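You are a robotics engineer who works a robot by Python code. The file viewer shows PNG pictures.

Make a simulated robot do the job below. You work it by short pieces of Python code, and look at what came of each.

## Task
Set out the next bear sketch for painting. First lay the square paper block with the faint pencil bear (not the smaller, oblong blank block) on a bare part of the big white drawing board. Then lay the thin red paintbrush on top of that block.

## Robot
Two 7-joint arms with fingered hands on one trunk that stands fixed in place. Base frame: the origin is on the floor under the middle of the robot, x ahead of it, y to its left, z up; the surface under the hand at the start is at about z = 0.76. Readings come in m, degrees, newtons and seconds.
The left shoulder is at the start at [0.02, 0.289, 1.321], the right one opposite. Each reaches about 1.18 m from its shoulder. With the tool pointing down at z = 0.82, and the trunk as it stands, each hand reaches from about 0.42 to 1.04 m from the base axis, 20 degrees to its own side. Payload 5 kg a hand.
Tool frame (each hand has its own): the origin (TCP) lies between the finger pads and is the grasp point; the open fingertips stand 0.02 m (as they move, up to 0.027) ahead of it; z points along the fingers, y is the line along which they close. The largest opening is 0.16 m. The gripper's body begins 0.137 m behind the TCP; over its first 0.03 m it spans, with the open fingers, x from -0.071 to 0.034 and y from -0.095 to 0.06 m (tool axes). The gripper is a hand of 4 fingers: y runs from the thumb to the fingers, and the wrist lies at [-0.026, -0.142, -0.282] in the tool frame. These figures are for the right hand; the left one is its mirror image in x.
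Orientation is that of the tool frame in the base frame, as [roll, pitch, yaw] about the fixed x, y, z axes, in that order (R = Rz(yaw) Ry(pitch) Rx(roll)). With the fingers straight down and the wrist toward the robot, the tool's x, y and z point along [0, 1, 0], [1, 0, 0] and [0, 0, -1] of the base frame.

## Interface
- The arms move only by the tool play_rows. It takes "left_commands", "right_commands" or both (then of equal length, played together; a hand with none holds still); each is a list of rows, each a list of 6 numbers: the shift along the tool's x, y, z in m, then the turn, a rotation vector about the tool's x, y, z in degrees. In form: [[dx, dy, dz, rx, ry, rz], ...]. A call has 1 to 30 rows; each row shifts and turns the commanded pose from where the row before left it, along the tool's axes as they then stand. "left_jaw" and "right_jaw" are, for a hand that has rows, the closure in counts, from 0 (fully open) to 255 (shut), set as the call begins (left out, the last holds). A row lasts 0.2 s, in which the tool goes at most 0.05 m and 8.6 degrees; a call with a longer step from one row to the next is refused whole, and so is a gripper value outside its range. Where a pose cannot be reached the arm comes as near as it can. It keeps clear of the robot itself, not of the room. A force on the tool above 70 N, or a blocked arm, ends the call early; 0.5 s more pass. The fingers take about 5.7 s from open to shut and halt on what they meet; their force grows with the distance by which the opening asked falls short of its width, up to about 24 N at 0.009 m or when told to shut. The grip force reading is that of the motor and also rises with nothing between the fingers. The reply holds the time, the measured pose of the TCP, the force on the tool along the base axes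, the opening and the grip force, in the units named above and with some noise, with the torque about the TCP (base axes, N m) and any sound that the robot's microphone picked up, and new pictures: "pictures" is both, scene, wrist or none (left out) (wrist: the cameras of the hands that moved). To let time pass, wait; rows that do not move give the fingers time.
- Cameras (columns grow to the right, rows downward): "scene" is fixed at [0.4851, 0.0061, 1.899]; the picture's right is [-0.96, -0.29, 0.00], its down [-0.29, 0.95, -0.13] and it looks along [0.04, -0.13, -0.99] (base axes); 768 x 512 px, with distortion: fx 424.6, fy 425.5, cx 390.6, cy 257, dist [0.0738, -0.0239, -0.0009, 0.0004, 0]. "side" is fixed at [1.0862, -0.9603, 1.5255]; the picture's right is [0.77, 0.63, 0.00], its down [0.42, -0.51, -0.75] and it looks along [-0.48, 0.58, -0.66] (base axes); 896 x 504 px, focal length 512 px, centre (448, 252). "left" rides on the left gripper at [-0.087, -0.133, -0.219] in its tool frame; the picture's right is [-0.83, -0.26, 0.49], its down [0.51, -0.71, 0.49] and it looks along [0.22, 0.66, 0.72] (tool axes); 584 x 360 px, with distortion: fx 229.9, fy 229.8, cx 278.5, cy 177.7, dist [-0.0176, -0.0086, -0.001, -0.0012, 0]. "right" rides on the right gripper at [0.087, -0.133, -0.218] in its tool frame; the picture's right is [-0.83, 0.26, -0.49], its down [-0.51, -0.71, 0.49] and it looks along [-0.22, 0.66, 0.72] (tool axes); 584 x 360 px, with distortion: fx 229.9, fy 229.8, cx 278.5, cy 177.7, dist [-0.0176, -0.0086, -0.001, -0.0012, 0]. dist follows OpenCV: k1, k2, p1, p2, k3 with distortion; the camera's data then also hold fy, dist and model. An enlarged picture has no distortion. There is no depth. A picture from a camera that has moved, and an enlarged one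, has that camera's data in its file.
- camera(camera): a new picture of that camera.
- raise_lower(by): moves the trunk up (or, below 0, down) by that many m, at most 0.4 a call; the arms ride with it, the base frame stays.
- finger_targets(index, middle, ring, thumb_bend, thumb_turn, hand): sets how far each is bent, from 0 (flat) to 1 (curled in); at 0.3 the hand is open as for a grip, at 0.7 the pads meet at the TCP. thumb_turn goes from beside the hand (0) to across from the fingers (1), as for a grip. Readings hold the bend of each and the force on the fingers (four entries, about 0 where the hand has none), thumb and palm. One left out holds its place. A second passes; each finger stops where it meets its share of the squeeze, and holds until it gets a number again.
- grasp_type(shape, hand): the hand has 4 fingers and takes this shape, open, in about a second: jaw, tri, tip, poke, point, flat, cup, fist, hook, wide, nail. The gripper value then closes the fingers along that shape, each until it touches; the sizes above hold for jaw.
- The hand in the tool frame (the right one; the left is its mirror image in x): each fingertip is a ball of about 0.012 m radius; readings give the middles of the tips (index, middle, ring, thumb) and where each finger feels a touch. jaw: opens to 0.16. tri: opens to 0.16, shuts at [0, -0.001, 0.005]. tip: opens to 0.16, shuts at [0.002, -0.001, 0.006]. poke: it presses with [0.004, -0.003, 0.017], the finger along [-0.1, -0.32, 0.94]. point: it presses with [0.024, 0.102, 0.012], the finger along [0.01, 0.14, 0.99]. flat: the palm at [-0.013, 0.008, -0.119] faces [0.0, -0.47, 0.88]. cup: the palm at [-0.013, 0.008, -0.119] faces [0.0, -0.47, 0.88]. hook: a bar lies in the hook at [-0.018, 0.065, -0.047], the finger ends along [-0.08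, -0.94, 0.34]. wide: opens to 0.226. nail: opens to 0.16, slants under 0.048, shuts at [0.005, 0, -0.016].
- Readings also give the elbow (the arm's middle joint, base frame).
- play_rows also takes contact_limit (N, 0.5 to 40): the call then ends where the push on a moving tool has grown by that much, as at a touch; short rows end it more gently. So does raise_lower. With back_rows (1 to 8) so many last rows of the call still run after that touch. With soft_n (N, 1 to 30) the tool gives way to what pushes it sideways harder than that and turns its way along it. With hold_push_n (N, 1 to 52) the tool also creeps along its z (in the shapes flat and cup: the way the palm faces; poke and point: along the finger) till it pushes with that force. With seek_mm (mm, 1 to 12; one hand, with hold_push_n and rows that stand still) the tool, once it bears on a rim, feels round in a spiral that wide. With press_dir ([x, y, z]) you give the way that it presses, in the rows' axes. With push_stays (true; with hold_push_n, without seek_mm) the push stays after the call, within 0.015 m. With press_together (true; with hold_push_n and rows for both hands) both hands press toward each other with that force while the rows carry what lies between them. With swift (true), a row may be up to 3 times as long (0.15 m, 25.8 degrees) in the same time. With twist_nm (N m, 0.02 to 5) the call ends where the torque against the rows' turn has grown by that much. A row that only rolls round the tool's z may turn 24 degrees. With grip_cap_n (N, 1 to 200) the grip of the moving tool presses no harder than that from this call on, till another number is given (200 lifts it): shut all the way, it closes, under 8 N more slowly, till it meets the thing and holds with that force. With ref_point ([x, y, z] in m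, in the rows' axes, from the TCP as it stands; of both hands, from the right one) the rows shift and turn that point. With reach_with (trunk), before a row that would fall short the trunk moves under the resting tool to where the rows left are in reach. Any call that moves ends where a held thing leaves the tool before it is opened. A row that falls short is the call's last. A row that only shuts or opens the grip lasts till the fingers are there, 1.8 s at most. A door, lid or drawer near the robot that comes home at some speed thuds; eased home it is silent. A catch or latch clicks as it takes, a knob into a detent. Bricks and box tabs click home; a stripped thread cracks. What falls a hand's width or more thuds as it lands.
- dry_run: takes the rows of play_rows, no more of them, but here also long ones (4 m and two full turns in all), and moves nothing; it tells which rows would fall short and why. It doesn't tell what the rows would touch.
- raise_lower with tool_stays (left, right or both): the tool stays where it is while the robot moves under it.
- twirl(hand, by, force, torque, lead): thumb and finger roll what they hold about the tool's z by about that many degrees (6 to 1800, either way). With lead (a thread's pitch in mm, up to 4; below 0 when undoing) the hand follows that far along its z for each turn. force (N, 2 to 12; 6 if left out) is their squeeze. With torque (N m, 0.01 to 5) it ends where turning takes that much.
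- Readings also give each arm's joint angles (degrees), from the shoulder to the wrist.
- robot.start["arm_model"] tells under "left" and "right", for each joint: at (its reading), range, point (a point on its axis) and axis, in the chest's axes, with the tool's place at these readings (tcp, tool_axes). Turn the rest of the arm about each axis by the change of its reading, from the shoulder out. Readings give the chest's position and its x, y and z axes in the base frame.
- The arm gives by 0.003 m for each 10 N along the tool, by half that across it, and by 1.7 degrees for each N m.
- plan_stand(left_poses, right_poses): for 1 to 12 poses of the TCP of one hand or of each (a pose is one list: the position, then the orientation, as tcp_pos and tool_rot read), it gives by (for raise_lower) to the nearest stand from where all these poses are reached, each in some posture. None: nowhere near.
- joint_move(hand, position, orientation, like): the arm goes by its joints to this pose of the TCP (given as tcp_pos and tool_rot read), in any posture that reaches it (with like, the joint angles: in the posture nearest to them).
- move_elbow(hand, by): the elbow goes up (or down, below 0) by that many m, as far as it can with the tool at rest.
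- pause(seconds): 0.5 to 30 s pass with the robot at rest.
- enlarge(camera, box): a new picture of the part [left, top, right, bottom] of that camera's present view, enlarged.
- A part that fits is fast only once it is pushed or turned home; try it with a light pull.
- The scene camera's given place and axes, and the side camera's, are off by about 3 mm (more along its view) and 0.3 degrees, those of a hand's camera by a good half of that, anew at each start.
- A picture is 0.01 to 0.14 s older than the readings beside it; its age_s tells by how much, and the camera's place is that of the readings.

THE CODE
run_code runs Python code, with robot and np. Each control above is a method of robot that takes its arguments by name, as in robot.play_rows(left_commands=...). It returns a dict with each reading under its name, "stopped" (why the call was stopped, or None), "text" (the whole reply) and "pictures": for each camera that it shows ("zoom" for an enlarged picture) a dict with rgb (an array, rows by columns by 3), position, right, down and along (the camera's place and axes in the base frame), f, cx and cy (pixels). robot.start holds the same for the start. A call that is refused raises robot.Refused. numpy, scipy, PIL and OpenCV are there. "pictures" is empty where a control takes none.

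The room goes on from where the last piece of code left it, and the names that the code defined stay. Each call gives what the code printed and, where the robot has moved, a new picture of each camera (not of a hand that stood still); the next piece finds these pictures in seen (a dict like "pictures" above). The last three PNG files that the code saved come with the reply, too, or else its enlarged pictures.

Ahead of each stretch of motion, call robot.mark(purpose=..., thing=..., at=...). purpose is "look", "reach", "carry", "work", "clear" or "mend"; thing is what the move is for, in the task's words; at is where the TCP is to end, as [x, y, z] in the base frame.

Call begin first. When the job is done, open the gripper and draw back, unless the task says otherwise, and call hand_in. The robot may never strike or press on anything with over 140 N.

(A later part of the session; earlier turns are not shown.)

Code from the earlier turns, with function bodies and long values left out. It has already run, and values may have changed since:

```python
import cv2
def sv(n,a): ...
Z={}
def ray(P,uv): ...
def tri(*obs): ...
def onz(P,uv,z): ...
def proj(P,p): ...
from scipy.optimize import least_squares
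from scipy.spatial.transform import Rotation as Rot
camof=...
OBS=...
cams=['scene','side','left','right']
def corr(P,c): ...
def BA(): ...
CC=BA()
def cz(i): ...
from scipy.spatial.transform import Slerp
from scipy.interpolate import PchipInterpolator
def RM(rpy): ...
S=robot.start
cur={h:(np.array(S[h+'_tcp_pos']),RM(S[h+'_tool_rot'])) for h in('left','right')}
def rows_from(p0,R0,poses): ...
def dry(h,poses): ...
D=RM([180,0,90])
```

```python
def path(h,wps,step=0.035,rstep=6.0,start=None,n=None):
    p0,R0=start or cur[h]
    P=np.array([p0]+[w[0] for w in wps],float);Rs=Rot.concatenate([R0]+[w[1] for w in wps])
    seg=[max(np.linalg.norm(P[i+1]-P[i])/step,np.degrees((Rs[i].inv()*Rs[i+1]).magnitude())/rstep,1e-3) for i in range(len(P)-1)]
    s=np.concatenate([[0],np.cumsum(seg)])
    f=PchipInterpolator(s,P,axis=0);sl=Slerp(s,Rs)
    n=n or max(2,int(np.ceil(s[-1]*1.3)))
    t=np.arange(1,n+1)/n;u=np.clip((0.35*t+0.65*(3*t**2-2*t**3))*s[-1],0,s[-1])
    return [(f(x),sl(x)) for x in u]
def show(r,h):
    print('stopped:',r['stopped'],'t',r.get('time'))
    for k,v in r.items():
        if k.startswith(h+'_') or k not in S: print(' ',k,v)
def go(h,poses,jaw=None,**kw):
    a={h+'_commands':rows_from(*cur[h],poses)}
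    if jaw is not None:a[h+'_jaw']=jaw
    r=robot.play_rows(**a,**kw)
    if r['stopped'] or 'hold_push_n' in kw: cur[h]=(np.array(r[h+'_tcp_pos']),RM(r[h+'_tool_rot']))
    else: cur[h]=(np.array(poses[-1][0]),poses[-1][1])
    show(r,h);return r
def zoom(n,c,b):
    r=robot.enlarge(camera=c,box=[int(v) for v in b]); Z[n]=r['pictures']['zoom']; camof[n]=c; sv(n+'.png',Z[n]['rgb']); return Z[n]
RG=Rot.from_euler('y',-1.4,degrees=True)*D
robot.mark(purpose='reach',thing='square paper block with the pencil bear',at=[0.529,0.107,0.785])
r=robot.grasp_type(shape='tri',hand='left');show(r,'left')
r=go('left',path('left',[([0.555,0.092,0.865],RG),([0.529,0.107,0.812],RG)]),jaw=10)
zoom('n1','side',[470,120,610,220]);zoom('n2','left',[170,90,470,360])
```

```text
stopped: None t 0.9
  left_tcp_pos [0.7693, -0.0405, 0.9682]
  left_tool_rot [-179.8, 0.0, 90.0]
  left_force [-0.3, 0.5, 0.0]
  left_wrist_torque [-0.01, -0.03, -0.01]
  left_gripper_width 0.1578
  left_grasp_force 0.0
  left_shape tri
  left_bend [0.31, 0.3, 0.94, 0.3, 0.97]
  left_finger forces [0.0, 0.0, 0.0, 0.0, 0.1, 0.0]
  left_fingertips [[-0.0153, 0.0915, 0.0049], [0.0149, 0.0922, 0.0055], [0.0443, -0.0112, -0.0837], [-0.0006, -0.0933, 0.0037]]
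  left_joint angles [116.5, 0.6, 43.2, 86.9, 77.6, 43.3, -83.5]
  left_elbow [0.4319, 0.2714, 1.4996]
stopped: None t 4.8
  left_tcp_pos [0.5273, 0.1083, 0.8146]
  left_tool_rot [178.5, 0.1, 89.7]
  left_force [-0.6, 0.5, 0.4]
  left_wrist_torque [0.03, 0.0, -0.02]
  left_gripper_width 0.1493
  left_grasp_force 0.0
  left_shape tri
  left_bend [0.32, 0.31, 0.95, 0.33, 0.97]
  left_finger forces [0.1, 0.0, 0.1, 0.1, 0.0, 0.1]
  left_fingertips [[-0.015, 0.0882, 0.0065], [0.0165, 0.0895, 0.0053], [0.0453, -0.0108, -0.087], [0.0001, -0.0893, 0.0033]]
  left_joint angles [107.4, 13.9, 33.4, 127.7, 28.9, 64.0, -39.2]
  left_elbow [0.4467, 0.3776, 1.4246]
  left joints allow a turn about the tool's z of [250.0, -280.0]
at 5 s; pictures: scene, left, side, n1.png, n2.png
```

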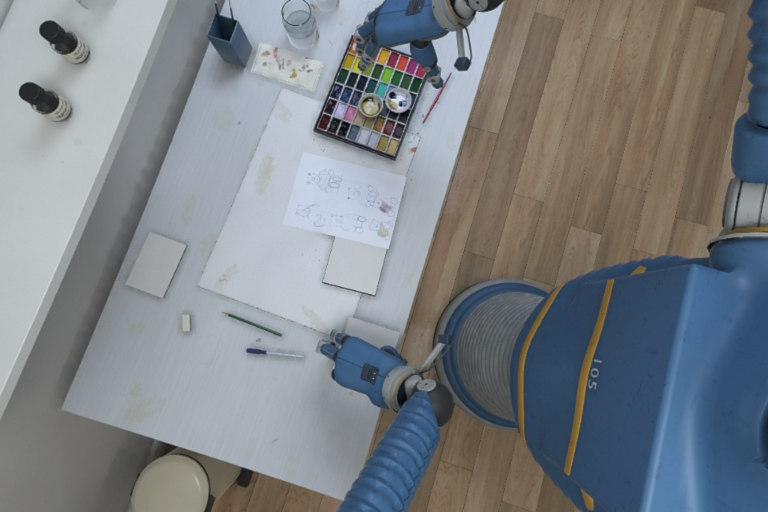

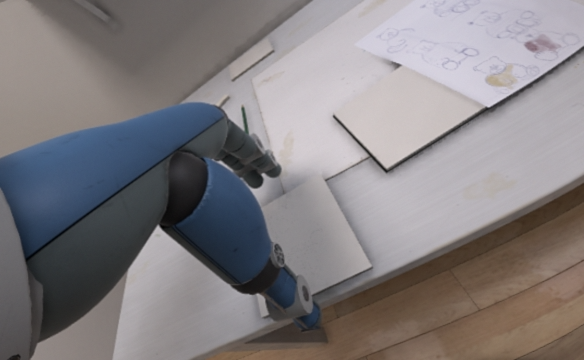

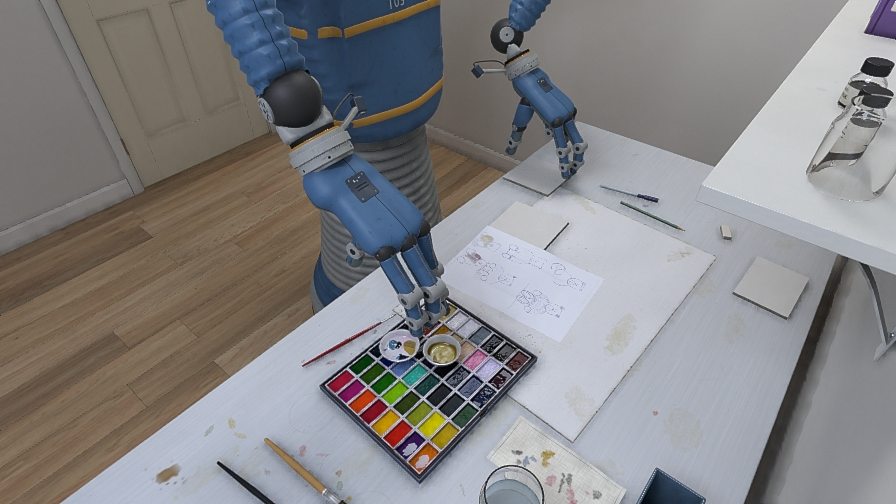

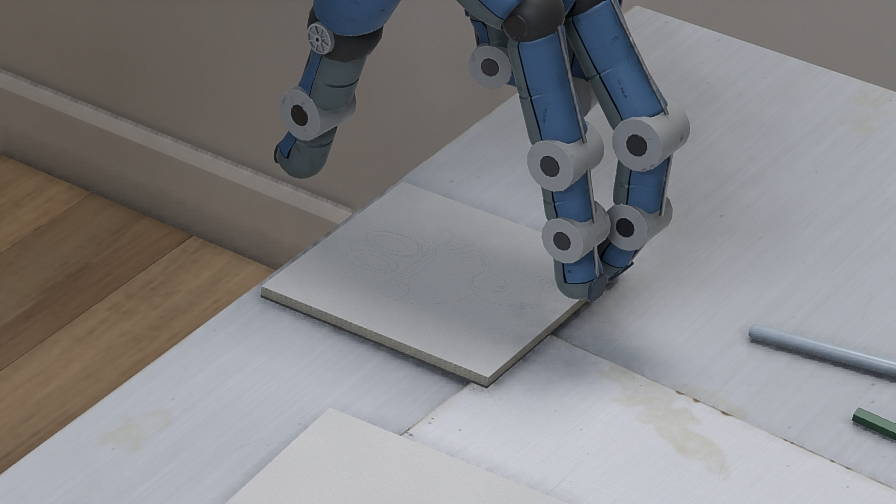

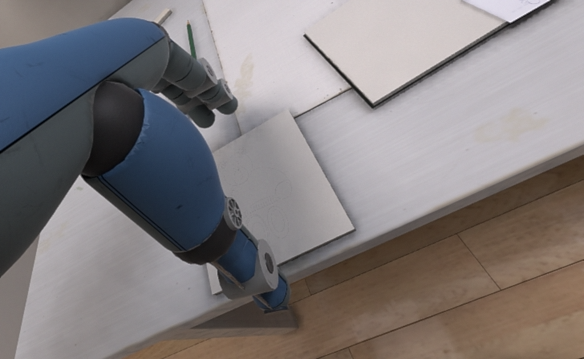

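```python
for n,uv,z in [('A',(288,109),0.7742),('B',(354,229),0.771),('C',(212,294),0.771)]:
    print(n,onz(cz('n2'),uv,z),onz(Z['n2'],uv,z)); OBS[n].append(('n2',uv))
OBS['P4'].append(('n2',(304,34)))
CC=BA()
def tips(r,h): return np.array(r[h+'_tcp_pos'])+RM(r[h+'_tool_rot']).apply(np.array(r[h+'_fingertips']))
T=tips(r,'left');print(T)
for n in('n1','n2'):
    im=np.ascontiguousarray(Z[n]['rgb']).copy()
    for t in T:
        u=proj(cz(n),t);rad=Z[n]['f']*0.012/((t-Z[n]['position'])@Z[n]['along'])
        cv2.circle(im,(int(round(u[0])),int(round(u[1]))),int(round(rad)),(255,0,0),1)
    sv(n+'o.png',im)
zoom('n3','scene',[180,170,400,350])
```

```text
A [0.5964 0.0401 0.7742] [0.5971 0.0396 0.7742]
B [0.4582 0.0403 0.771 ] [0.4588 0.0398 0.771 ]
C [0.4586 0.1792 0.771 ] [0.4592 0.1787 0.771 ]
scene [0.0022 0.0001 0.002 ] [-0.1563 -0.4704  0.1068]
side [0.0003 0.0014 0.001 ] [ 0.1999 -0.0024  0.0835]
left [-0.      0.0002 -0.0004] [0.0631 0.0515 0.0174]
right [-0.0009 -0.0007 -0.0007] [-0.031   0.0451 -0.0911]
P1 [ 0.8486 -0.1452  0.7669] [0.0014 0.0014 0.0018]
P2 [ 0.8615 -0.3533  0.7662] [0.0014 0.0013 0.0017]
P3 [ 0.567  -0.3707  0.7645] [0.0013 0.0013 0.0027]
P4 [ 0.6964 -0.0241  0.7677] [0.0014 0.0015 0.0017]
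tip [ 0.5753 -0.4956  0.7627] [0.0013 0.0012 0.0018]
ferr [ 0.5682 -0.5301  0.7644] [0.0013 0.0012 0.0018]
bNR [ 0.5624 -0.4932  0.7649] [0.0013 0.0012 0.0019]
spot [ 1.059  -0.3802  0.7633] [0.0016 0.0015 0.0018]
bFL [1.0103 0.0825 0.7654] [0.0017 0.0016 0.0021]
bFR [ 0.9779 -0.5132  0.7649] [0.0015 0.0016 0.002 ]
A [0.5984 0.0402 0.7722] [0.0014 0.0013 0.0017]
B [0.4591 0.0402 0.7687] [0.0013 0.0013 0.0019]
C [0.4592 0.1795 0.7701] [0.0014 0.0016 0.0021]
end [ 0.5336 -0.6948  0.7668] [0.0015 0.0014 0.002 ]
sheetNL [ 0.5541 -0.1607  0.774 ] [0.0013 0.0013 0.002 ]
penciltip [0.9223 0.1266 0.7677] [0.0017 0.0016 0.0021]
rms 0.4715290422669418 1.447127683486542
[[0.6156 0.0928 0.8104]
 [0.617  0.1243 0.8116]
 [0.5145 0.1538 0.9012]
 [0.4381 0.1089 0.809 ]]
at 5 s; pictures: n1o.png, n2o.png, n3.png
```

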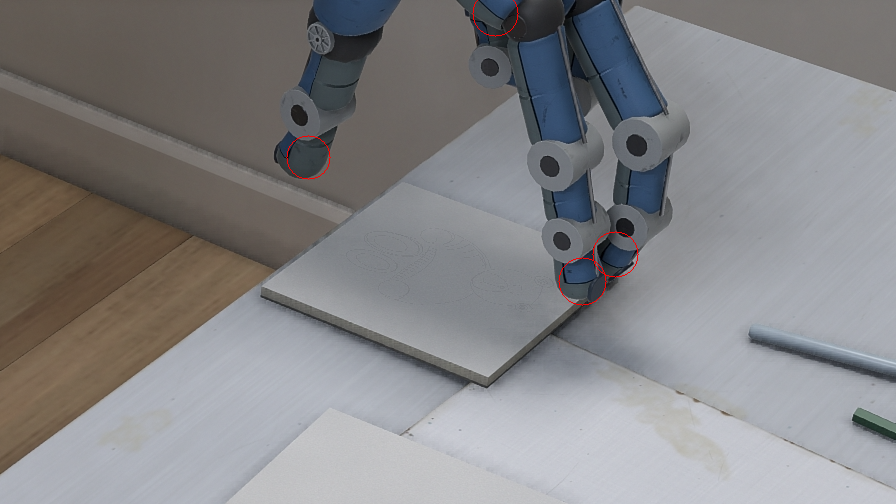

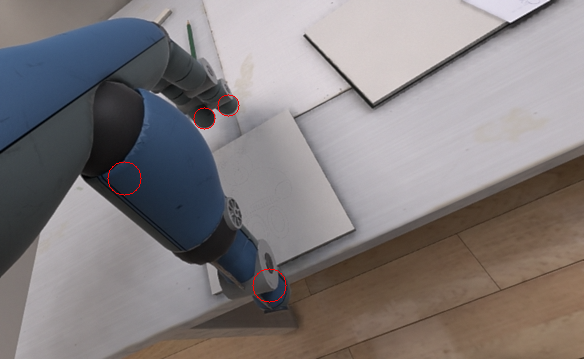

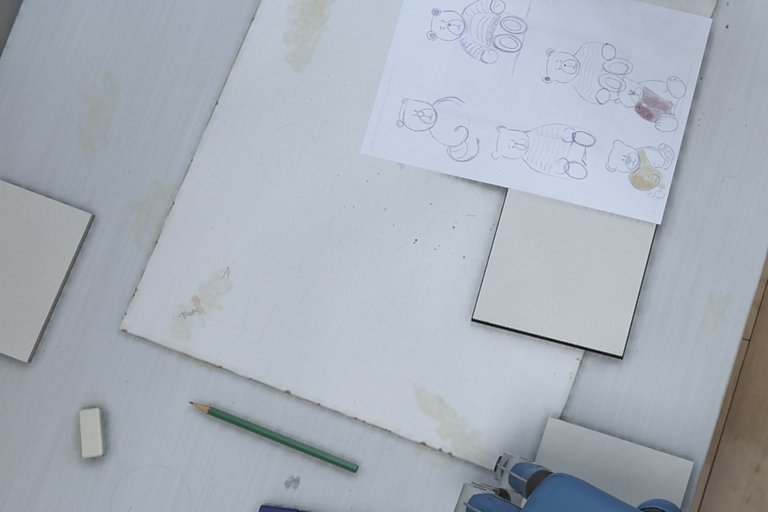

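```python
cur['left']=(np.array(r['left_tcp_pos']),RM(r['left_tool_rot']))
RG=Rot.from_euler('y',-1.9,degrees=True)*Rot.from_euler('x',-0.8,degrees=True)*D
zs=[0.809,0.804,0.799,0.794,0.790,0.787,0.785,0.783,0.7815,0.780,0.7785,0.777,0.7755,0.774]
r=go('left',[([0.5287,0.1095,z],RG) for z in zs],contact_limit=3)
print(tips(r,'left'));print(r['text'])
zoom('n1','side',[485,140,595,205]);zoom('n2','left',[200,130,420,350])
```

```text
stopped: stopped in row 14 (left hand): the force on the tool changed by as much as was asked; the commanded pose now lies on the row's line, as far along as the tool got t 8.1
  left_tcp_pos [0.5287, 0.1098, 0.7768]
  left_tool_rot [178.0, 0.7, 90.3]
  left_force [-0.4, 0.4, 0.1]
  left_wrist_torque [-0.02, 0.0, 0.01]
  left_gripper_width 0.1494
  left_grasp_force 0.1
  left_shape tri
  left_bend [0.32, 0.31, 0.95, 0.33, 0.97]
  left_finger forces [0.2, 0.2, 0.0, 0.1, 0.1, 0.1]
  left_fingertips [[-0.014, 0.0888, 0.0056], [0.0152, 0.0902, 0.0059], [0.0453, -0.0108, -0.087], [0.0001, -0.0893, 0.0033]]
  left_joint angles [102.7, 13.3, 32.0, 124.6, 24.7, 64.9, -36.7]
  left_elbow [0.4531, 0.3747, 1.3882]
  left joints allow a turn about the tool's z of [250.0, -280.0]
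  stopped in row 14 (left hand) the force on the tool changed by as much as was asked; the commanded pose now lies on the row's line, as far along as the tool got
[[0.6177 0.0962 0.7745]
 [0.619  0.1254 0.7739]
 [0.5146 0.1561 0.8628]
 [0.4396 0.1094 0.7704]]
time: 8.1
left_tcp_pos: [0.5287, 0.1098, 0.7768]
left_tool_rot: [178.0, 0.7, 90.3]
left_force: [-0.4, 0.4, 0.1]
left_wrist_torque: [-0.02, 0.0, 0.01]
left_gripper_width: 0.1494
left_grasp_force: 0.1
left_shape: tri
left_bend: [0.32, 0.31, 0.95, 0.33, 0.97]
left_finger forces: [0.2, 0.2, 0.0, 0.1, 0.1, 0.1]
left_fingertips: [[-0.014, 0.0888, 0.0056], [0.0152, 0.0902, 0.0059], [0.0453, -0.0108, -0.087], [0.0001, -0.0893, 0.0033]]
left_joint angles: [102.7, 13.3, 32.0, 124.6, 24.7, 64.9, -36.7]
left_elbow: [0.4531, 0.3747, 1.3882]
right_tcp_pos: [0.6454, -0.5576, 0.9388]
right_tool_rot: [-179.8, -0.1, 89.9]
right_force: [-0.3, 0.0, 0.0]
right_wrist_torque: [-0.02, 0.01, -0.02]
right_gripper_width: 0.1595
right_grasp_force: 0.1
right_shape: jaw
right_bend: [0.3, 0.3, 0.3, 0.3, 0.97]
right_finger forces: [0.0, 0.0, 0.1, 0.1, 0.1, 0.1]
right_fingertips: [[0.0104, 0.091, 0.0049], [-0.0178, 0.0915, 0.0057], [-0.048, 0.0933, -0.0006], [0.0005, -0.0931, 0.0033]]
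right_joint angles: [141.0, 37.4, -12.4, 107.5, -30.5, 7.7, -8.6]
right_elbow: [0.2678, -0.5682, 1.5735]
left joints allow a turn about the tool's z of: [250.0, -280.0]
trunk travel left (down, up): [-0.323, 0.367]
chest position: [0.0099, -0.0035, 1.3205]
chest axes: [[1.0, 0.0, -0.0071], [0.0, 1.0, 0.0026], [0.0071, -0.0026, 1.0]]
stopped in row 14 (left hand): the force on the tool changed by as much as was asked; the commanded pose now lies on the row's line, as far along as the tool got
at 8 s; pictures: scene, left, side, n1.png, n2.png
```

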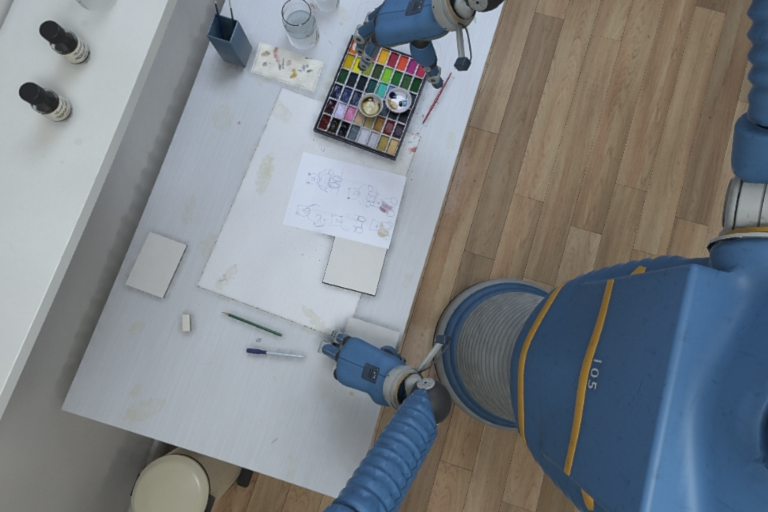

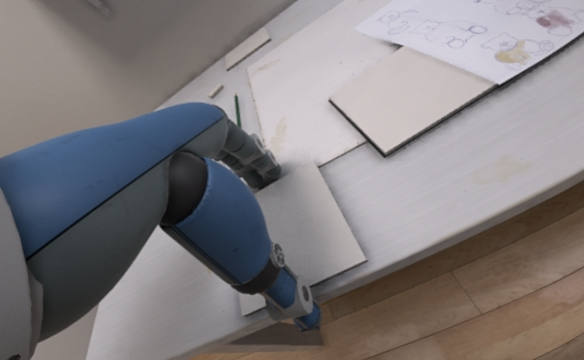

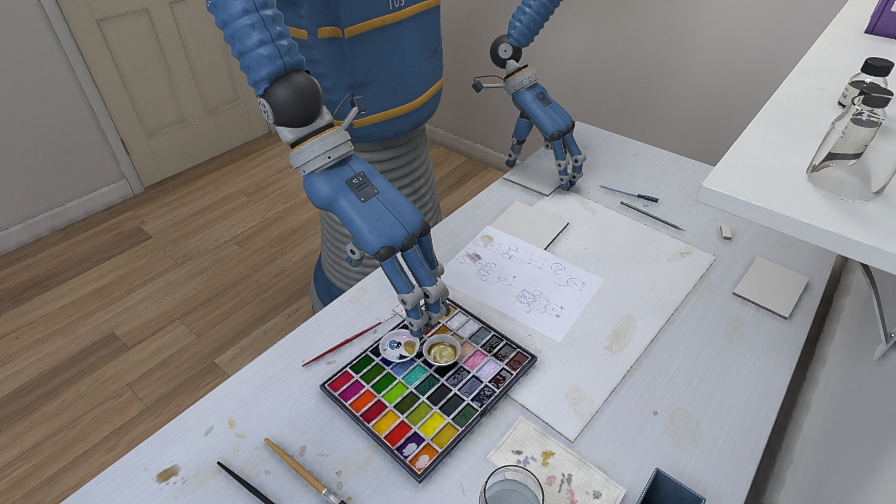

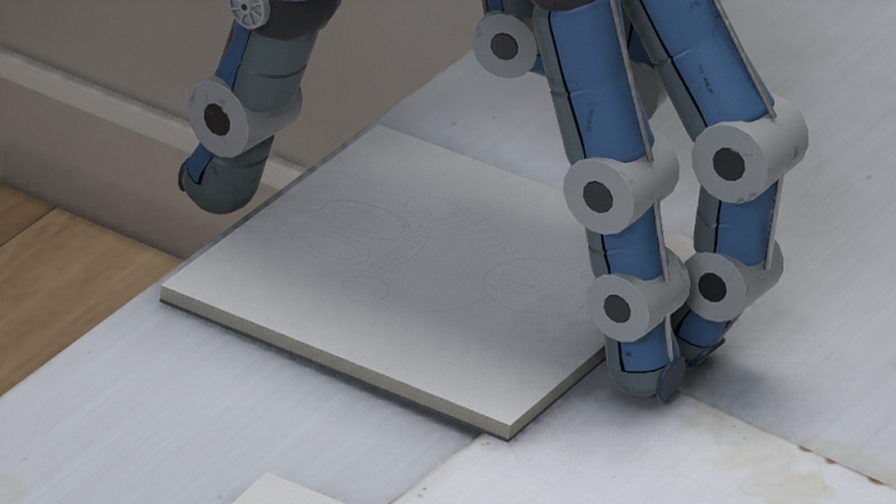

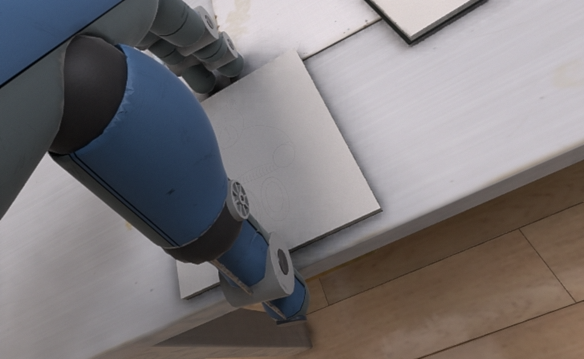

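```python
rows=[[0,0,-0.0005,0.3,0,0],[0,0,-0.0005,0.3,0,0]]+[[0]*6]*8
r=robot.play_rows(left_commands=rows,left_jaw=255,grip_cap_n=10,hold_push_n=1.5)
show(r,'left');print(tips(r,'left'));print(r['text'][-500:])
cur['left']=(np.array(r['left_tcp_pos']),RM(r['left_tool_rot']))
zoom('n1','side',[485,140,595,205]);zoom('n2','left',[200,130,420,350])
```

```text
stopped: None t 10.3
  left_tcp_pos [0.5298, 0.1094, 0.7789]
  left_tool_rot [178.4, 1.0, 90.3]
  left_force [-1.3, 0.3, 1.6]
  left_mean force [-0.18, 0.09, 1.62]
  left_wrist_torque [-0.06, -0.09, 0.0]
  left_gripper_width 0.1356
  left_grasp_force 4.5
  left_shape tri
  left_bend [0.38, 0.38, 0.99, 0.35, 0.98]
  left_finger forces [2.3, 1.6, 0.1, 0.0, 3.1, 0.0]
  left_fingertips [[-0.0153, 0.0764, 0.0066], [0.0169, 0.0771, 0.0062], [0.0452, -0.0091, -0.0952], [0.0001, -0.0842, 0.0051]]
  left_touch [[-0.0191, 0.076, 0.0158], [0.0162, 0.0663, 0.0105], None, [0.0, -0.0739, 0.0091]]
  left_joint angles [103.1, 13.5, 32.1, 124.6, 25.1, 64.1, -37.0]
  left_elbow [0.457, 0.3766, 1.3915]
  right_mean force [0.01, 0.28, 0.22]
  left joints allow a turn about the tool's z of [250.0, -280.0]
[[0.6064 0.0944 0.7747]
 [0.607  0.1266 0.7746]
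 [0.5178 0.1562 0.873 ]
 [0.4458 0.1089 0.7715]]
r forces: [0.1, 0.0, 0.0, 0.1, 0.1, 0.0]
right_fingertips: [[0.0104, 0.091, 0.0049], [-0.0178, 0.0915, 0.0057], [-0.048, 0.0933, -0.0006], [0.0005, -0.0931, 0.0033]]
right_joint angles: [141.0, 37.4, -12.4, 107.4, -30.5, 7.7, -8.6]
right_elbow: [0.2647, -0.5677, 1.5717]
left joints allow a turn about the tool's z of: [250.0, -280.0]
trunk travel left (down, up): [-0.323, 0.367]
chest position: [0.0096, -0.0035, 1.3205]
chest axes: [[1.0, 0.0, -0.0069], [0.0, 1.0, 0.0025], [0.0069, -0.0025, 1.0]]
at 10 s; pictures: scene, left, side, n1.png, n2.png
```

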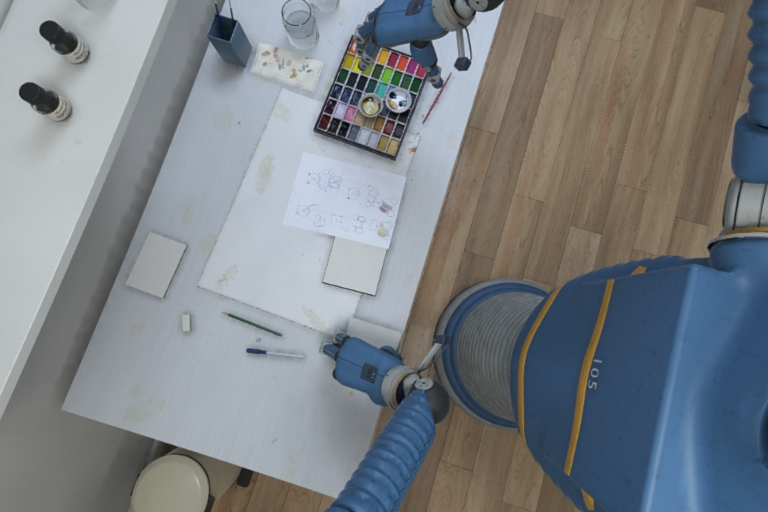

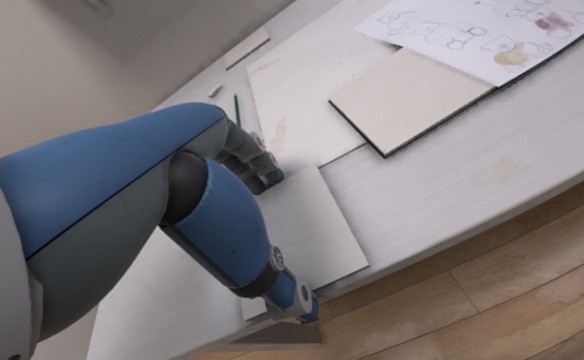

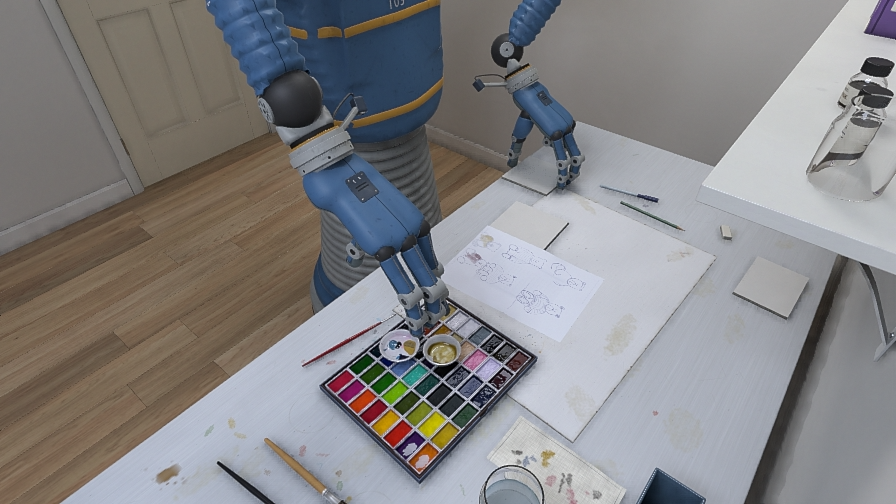

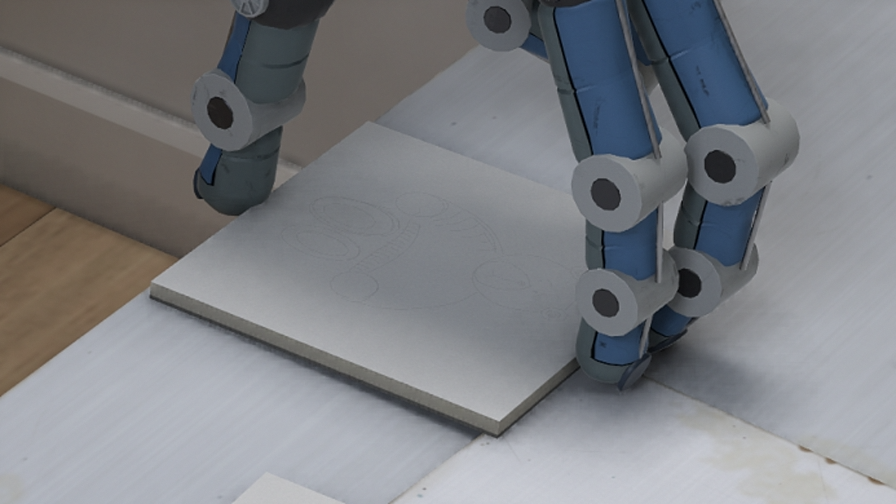

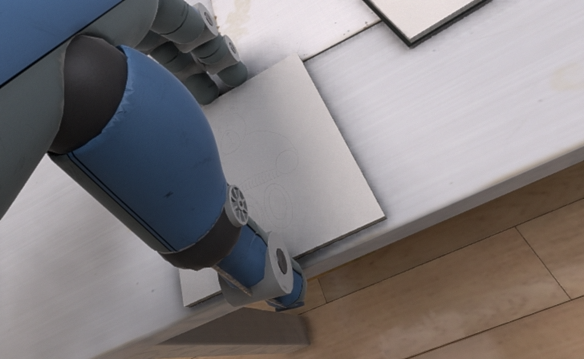

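```python
robot.mark(purpose='carry',thing='square paper block with the pencil bear',at=[0.84,-0.025,0.78])
p,R=cur['left']
r=go('left',[(p+[0,0,dz],R) for dz in (0.0005,0.0015,0.003,0.006,0.010,0.014,0.017)])
print(tips(r,'left'))
zoom('n1','side',[485,135,595,200]);zoom('n2','left',[200,130,420,350])
```

```text
stopped: stopped in row 7 (left hand): the held thing left the tool; the commanded pose is now the measured one t 12.0
  left_tcp_pos [0.5268, 0.1078, 0.7955]
  left_tool_rot [178.6, 0.8, 90.2]
  left_force [-0.4, 0.6, 0.3]
  left_wrist_torque [-0.02, 0.01, 0.05]
  left_gripper_width 0.1187
  left_grasp_force 0.1
  left_shape tri
  left_bend [0.41, 0.42, 0.95, 0.39, 0.98]
  left_finger forces [0.0, 0.0, 0.1, 0.0, 0.0, 0.1]
  left_fingertips [[-0.0146, 0.0688, 0.0068], [0.0154, 0.0678, 0.0055], [0.0453, -0.0114, -0.0874], [-0.0001, -0.0763, 0.0045]]
  left_joint angles [105.2, 13.6, 32.4, 126.1, 26.7, 63.8, -37.4]
  left_elbow [0.4514, 0.3781, 1.4086]
  left joints allow a turn about the tool's z of [250.0, -270.0]
  stopped in row 7 (left hand) the held thing left the tool; the commanded pose is now the measured one
[[0.5958 0.0934 0.7906]
 [0.5947 0.1234 0.7914]
 [0.5131 0.1543 0.882 ]
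 [0.4506 0.1073 0.7891]]
at 13 s; pictures: scene, left, side, n1.png, n2.png
```

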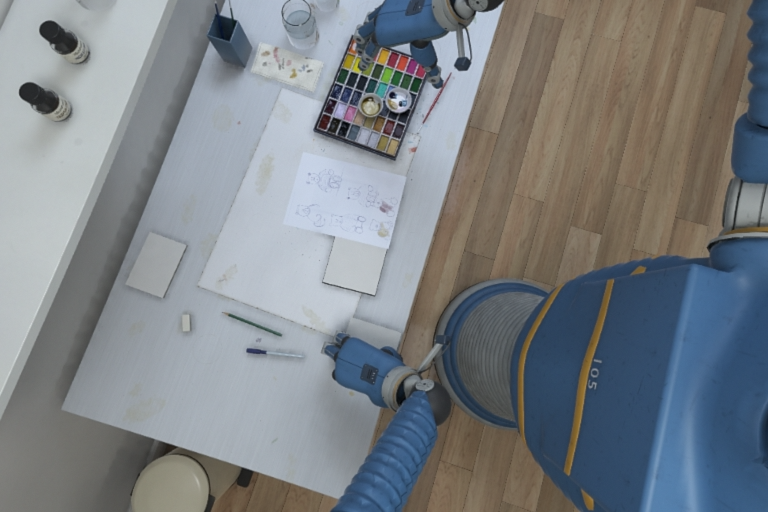

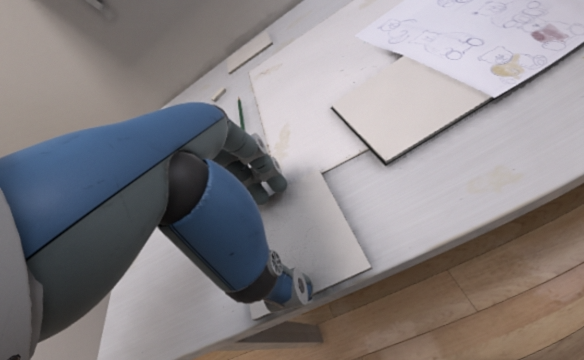

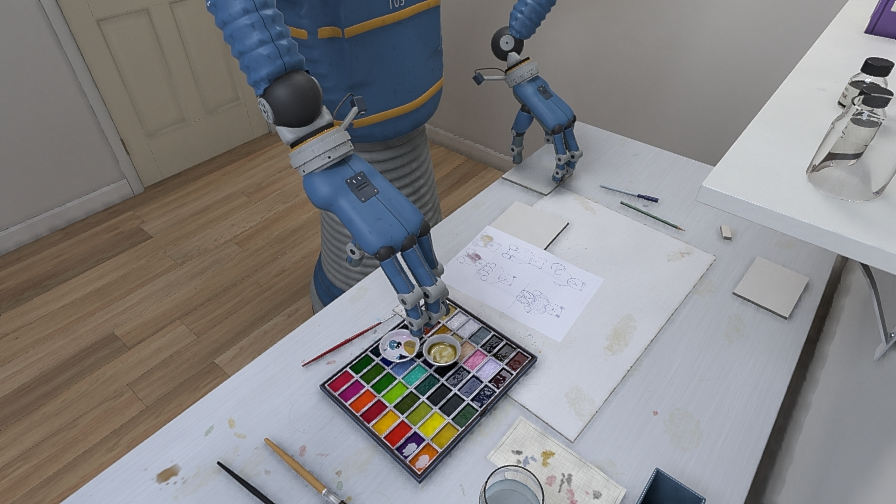

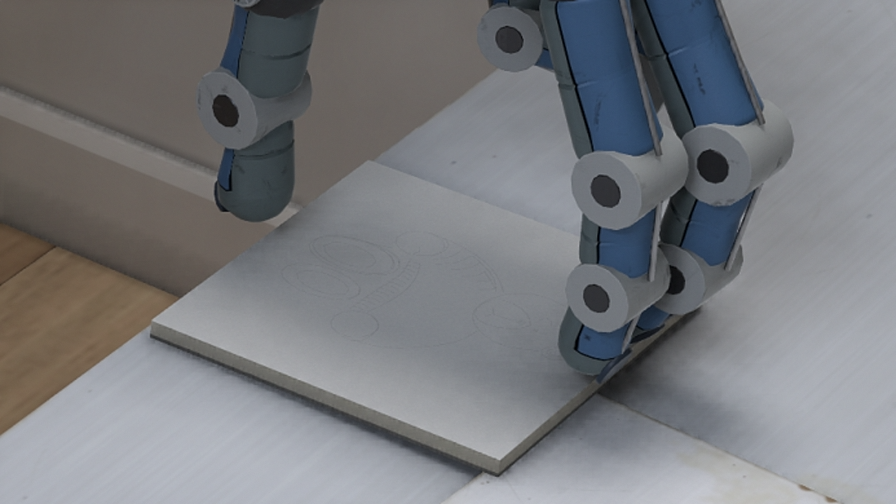

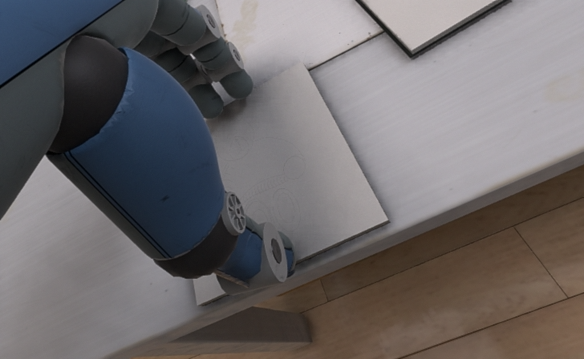

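```python
r0=robot.camera(camera='left');print(r0['text'][:900])
zoom('o1','side',[530,175,590,209]);zoom('o2','scene',[320,305,410,365]);zoom('o3','left',[240,140,400,330])
```

```text
taken
at 15 s; pictures: o1.png, o2.png, o3.png
```

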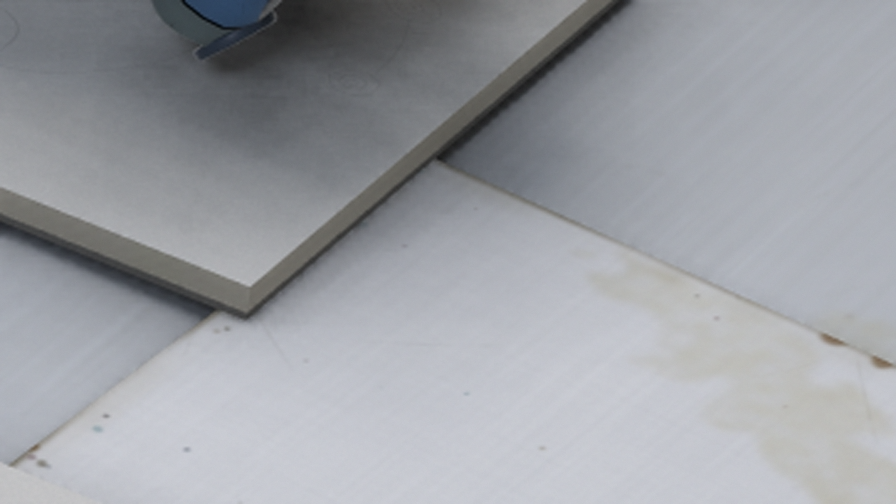

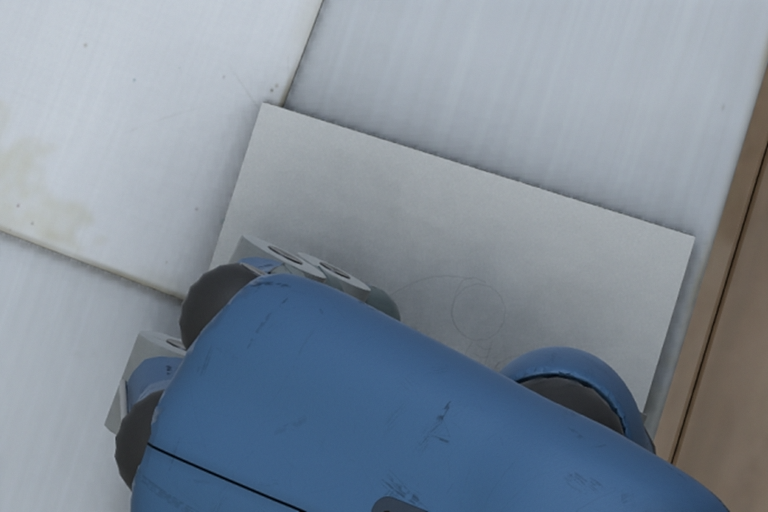

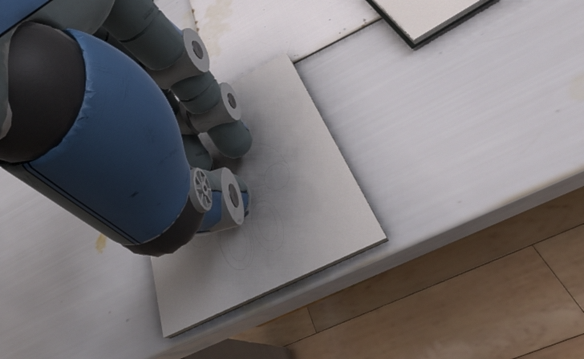

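```python
ZP={'spot':0.760,'bNR':0.763,'bFL':0.763,'bFR':0.763,'A':0.7705,'B':0.7674,'C':0.7674,'A2':0.7705,'B2':0.7674,'C2':0.7674}
for n in('A','B','C','P4'): OBS[n]=[o for o in OBS[n] if o[0]!='n2']
OBS['A2']=[('o1',(249,286)),('o2',(262,102)),('o3',(287,53))]
OBS['B2']=[('o2',(695,236)),('o3',(386,237))]
OBS['C2']=[('o3',(163,336))]
def BA():
    names=list(OBS)
    x0=np.concatenate([np.zeros(24)]+[onz(Z[OBS[n][0][0]],OBS[n][0][1],0.765) for n in names])
    def res(x):
        r=[]
        for j,c in enumerate(cams):
            s=1 if j<2 else .6
            r+=list(x[6*j:6*j+3]/(0.0025*s))+list(x[6*j+3:6*j+6]/(np.radians(.25)*s))
        for j,n in enumerate(names):
            p=x[24+3*j:27+3*j]
            if n in ZP:r.append((p[2]-ZP[n])/0.0007)
            for i,uv in OBS[n]:
                k=cams.index(camof[i]);Q=corr(Z[i],x[6*k:6*k+6])
                sig=max(0.8,Z[i]['f']/2000)
                r+=list((proj(Q,p)-uv)/sig)
        return np.array(r)
    s=least_squares(res,x0,x_scale=0.001)
    C={c:s.x[6*j:6*j+6] for j,c in enumerate(cams)}
    for c in cams: print(c,C[c][:3],np.degrees(C[c][3:]))
    global PT;PT={n:s.x[24+3*j:27+3*j] for j,n in enumerate(names)}
    for n in names: print(n,PT[n])
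    print('rms',np.sqrt(np.mean(s.fun[24:]**2)),np.abs(s.fun[24:]).max())
    return C
CC=BA()
print('table edge',onz(cz('o2'),(767,66),0.76),onz(cz('o2'),(655,436),0.76))
print('board left',onz(cz('o2'),(0,230),0.763),onz(cz('o2'),(182,298),0.763),onz(cz('o1'),(437,158),0.763))
print('board near',onz(cz('o2'),(283,106),0.763),onz(cz('o2'),(323,0),0.763))
```

```text
scene [0.0024 0.0001 0.0016] [-0.1524 -0.4511  0.1031]
side [0.0012 0.0005 0.0006] [0.1574 0.0184 0.0721]
left [-0.0006  0.0007 -0.0001] [0.0759 0.0842 0.0379]
right [-0.0007 -0.0009 -0.0015] [-0.0648  0.1154 -0.0944]
P1 [ 0.8489 -0.145   0.7647]
P2 [ 0.8619 -0.3536  0.7643]
P3 [ 0.5668 -0.3711  0.763 ]
P4 [ 0.696  -0.0224  0.7641]
tip [ 0.5751 -0.4961  0.7609]
ferr [ 0.568  -0.5307  0.7626]
bNR [ 0.5622 -0.4937  0.763 ]
spot [ 1.0598 -0.3804  0.7604]
bFL [1.0109 0.0826 0.763 ]
bFR [ 0.9784 -0.5139  0.763 ]
A [0.5985 0.0402 0.7705]
B [0.459  0.04   0.7671]
C [0.4591 0.1799 0.7676]
end [ 0.5334 -0.6956  0.765 ]
sheetNL [ 0.554  -0.1609  0.7721]
penciltip [0.9228 0.1268 0.7654]
A2 [0.5947 0.0399 0.7703]
B2 [0.4552 0.0396 0.7674]
C2 [0.4553 0.1809 0.7674]
rms 0.45671650933909363 1.5276703603579733
table edge [ 0.449  -0.0169  0.76  ] [0.4491 0.1012 0.76  ]
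board left [0.661  0.1016 0.763 ] [0.6007 0.1045 0.763 ] [0.595  0.1052 0.763 ]
board near [0.589  0.0395 0.763 ] [0.5872 0.0047 0.763 ]
at 15 s; pictures: none, as the robot has not moved
```

```python
robot.mark(purpose='mend',thing='square paper block with the pencil bear',at=[0.528,0.1218,0.776])
RG=RM([179.0,0,96])
r=go('left',path('left',[([0.528,0.1218,0.798],RG)],n=24),jaw=9)
print(tips(r,'left'))
```

```text
stopped: None t 20.7
  left_tcp_pos [0.529, 0.1216, 0.7972]
  left_tool_rot [178.9, 0.1, 96.0]
  left_force [-0.4, 0.7, 0.9]
  left_wrist_torque [-0.01, 0.02, 0.0]
  left_gripper_width 0.1544
  left_grasp_force 0.1
  left_shape tri
  left_bend [0.31, 0.31, 0.95, 0.31, 0.97]
  left_finger forces [0.0, 0.1, 0.0, 0.0, 0.0, 0.0]
  left_fingertips [[-0.0144, 0.0873, 0.0073], [0.0153, 0.0894, 0.0062], [0.0448, -0.0113, -0.0867], [-0.0002, -0.0913, 0.0036]]
  left_joint angles [105.5, 13.4, 33.1, 126.1, 31.5, 66.0, -35.5]
  left_elbow [0.4491, 0.3745, 1.4104]
  left joints allow a turn about the tool's z of [260.0, -270.0]
[[0.6175 0.1164 0.7916]
 [0.6164 0.1462 0.7927]
 [0.5114 0.1649 0.8836]
 [0.4383 0.1119 0.7918]]
at 21 s; pictures: scene, left, side
```

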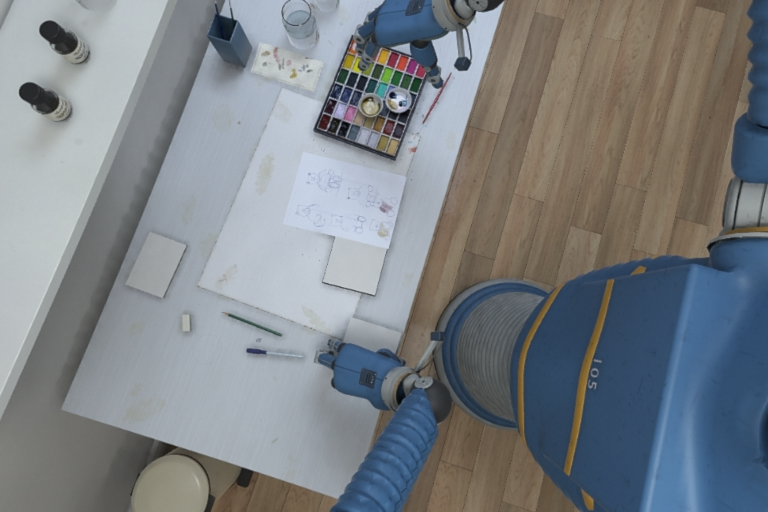

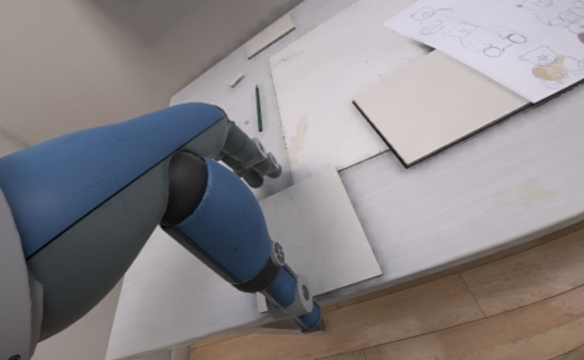

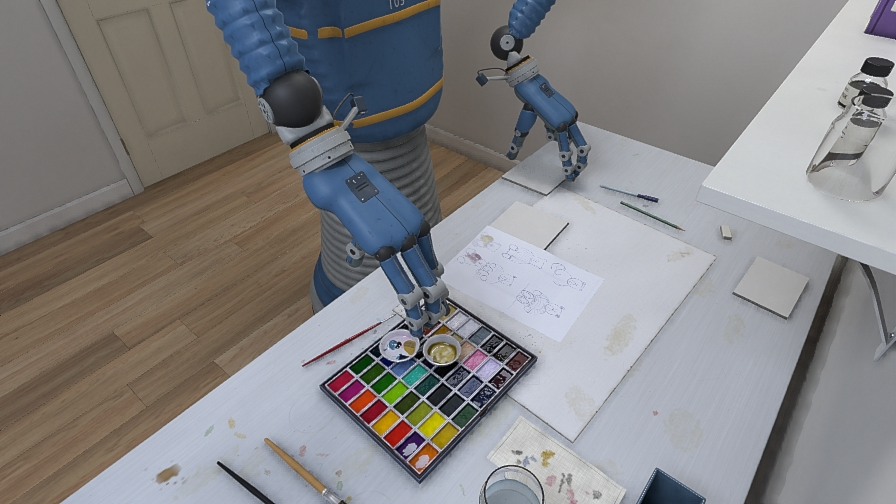

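```python
RG=RM([178.8,1.2,96])
zs=[0.793,0.789,0.785,0.782,0.780,0.7785,0.777,0.776,0.775,0.774,0.773,0.772,0.771]
r=go('left',[([0.527,0.1215,z],RG) for z in zs],contact_limit=3)
print(tips(r,'left'))
zoom('n1','side',[485,140,595,205]);zoom('n2','left',[200,130,420,350])
```

```text
stopped: stopped in row 9 (left hand): the force on the tool changed by as much as was asked; the commanded pose now lies on the row's line, as far along as the tool got t 23.0
  left_tcp_pos [0.5282, 0.1221, 0.7776]
  left_tool_rot [178.3, 0.8, 96.2]
  left_force [-1.0, 1.0, 1.6]
  left_wrist_torque [0.02, -0.14, -0.01]
  left_gripper_width 0.1553
  left_grasp_force 0.0
  left_shape tri
  left_bend [0.31, 0.32, 0.95, 0.32, 0.97]
  left_finger forces [0.0, 1.6, 0.0, 0.0, 0.0, 0.0]
  left_fingertips [[-0.0144, 0.0873, 0.0073], [0.0149, 0.0888, 0.007], [0.0448, -0.0113, -0.0867], [-0.0002, -0.0913, 0.0036]]
  left_touch [None, [0.0233, 0.0928, 0.0208], None, None]
  left_joint angles [102.7, 13.2, 32.3, 124.9, 28.3, 67.0, -33.5]
  left_elbow [0.4542, 0.3739, 1.3904]
  left joints allow a turn about the tool's z of [260.0, -270.0]
  stopped in row 9 (left hand) the force on the tool changed by as much as was asked; the commanded pose now lies on the row's line, as far along as the tool got
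[[0.6167 0.1172 0.7731]
 [0.615  0.1465 0.773 ]
 [0.5094 0.1663 0.8633]
 [0.4376 0.112  0.7713]]
at 23 s; pictures: scene, left, side, n1.png, n2.png
```

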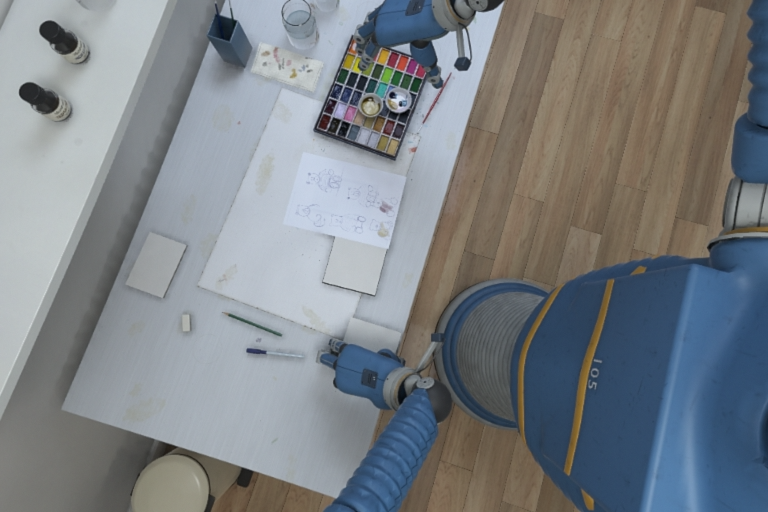

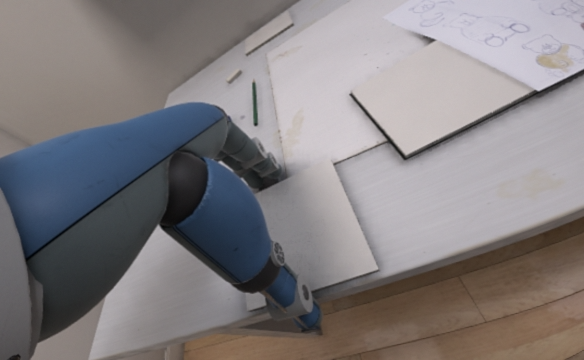

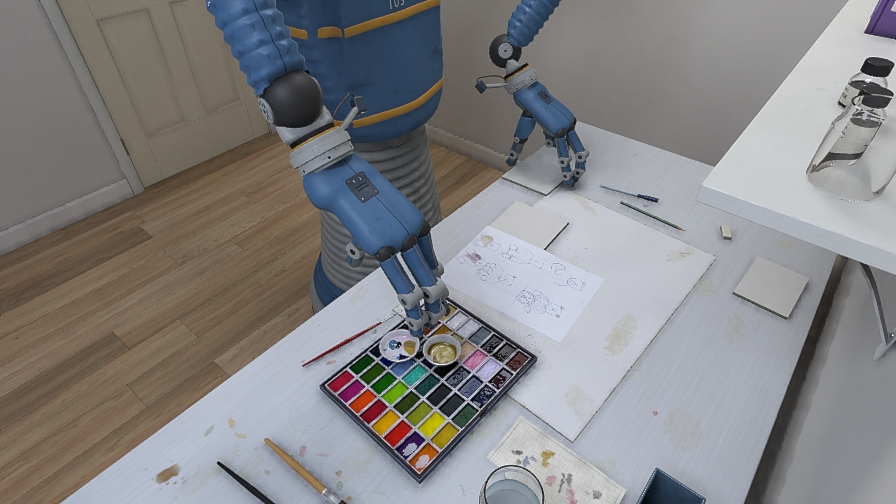

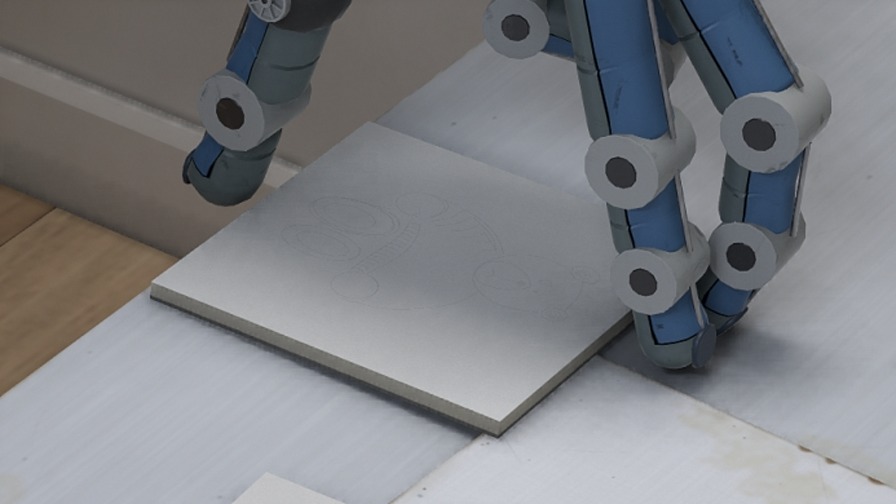

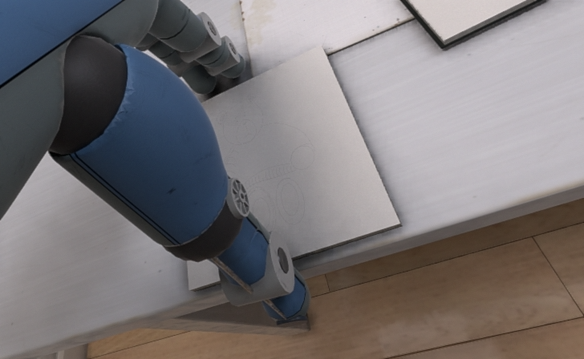

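```python
rows=[[0,0,0,0,2.5,0],[0,0,0,0,2.0,0]]+[[0]*6]*9
r=robot.play_rows(left_commands=rows,left_jaw=255,grip_cap_n=14)
show(r,'left');print(tips(r,'left'))
def touch(r,h):
    for t,c in zip(r.get(h+'_touch',[]),r[h+'_fingertips']):
        if t is not None: print('touch',np.array(r[h+'_tcp_pos'])+RM(r[h+'_tool_rot']).apply(t),'rel',RM(r[h+'_tool_rot']).apply(np.array(t)-c))
touch(r,'left')
cur['left']=(np.array(r['left_tcp_pos']),RM(r['left_tool_rot']))
zoom('n1','side',[485,140,595,205]);zoom('n2','left',[200,130,420,350])
```

```text
stopped: None t 25.2
  left_tcp_pos [0.5285, 0.1215, 0.7784]
  left_tool_rot [178.8, -3.1, 96.2]
  left_force [-1.8, 0.2, 0.2]
  left_mean force [-0.97, 0.01, 1.01]
  left_wrist_torque [0.02, 0.06, -0.01]
  left_gripper_width 0.1402
  left_grasp_force 5.0
  left_shape tri
  left_bend [0.33, 0.36, 0.98, 0.36, 0.98]
  left_finger forces [0.0, 2.5, 0.0, 0.0, 3.7, 0.0]
  left_fingertips [[-0.0146, 0.087, 0.008], [0.0161, 0.081, 0.0063], [0.0449, -0.0099, -0.094], [-0.0001, -0.0822, 0.0044]]
  left_touch [None, [0.0162, 0.0716, 0.011], None, [-0.0007, -0.0734, 0.0115]]
  left_joint angles [103.5, 9.8, 32.8, 123.5, 34.1, 67.6, -36.1]
  left_elbow [0.458, 0.3451, 1.3983]
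  right_mean force [-0.02, -0.12, -0.01]
  left joints allow a turn about the tool's z of [260.0, -270.0]
[[0.6167 0.1168 0.7714]
 [0.6074 0.1465 0.7747]
 [0.5124 0.1597 0.8745]
 [0.4469 0.1129 0.7723]]
touch [0.5981 0.1458 0.7698] rel [-0.0093 -0.0006 -0.0049]
touch [0.4558 0.1136 0.7653] rel [ 0.0089  0.0007 -0.0069]
at 25 s; pictures: scene, left, side, n1.png, n2.png
```

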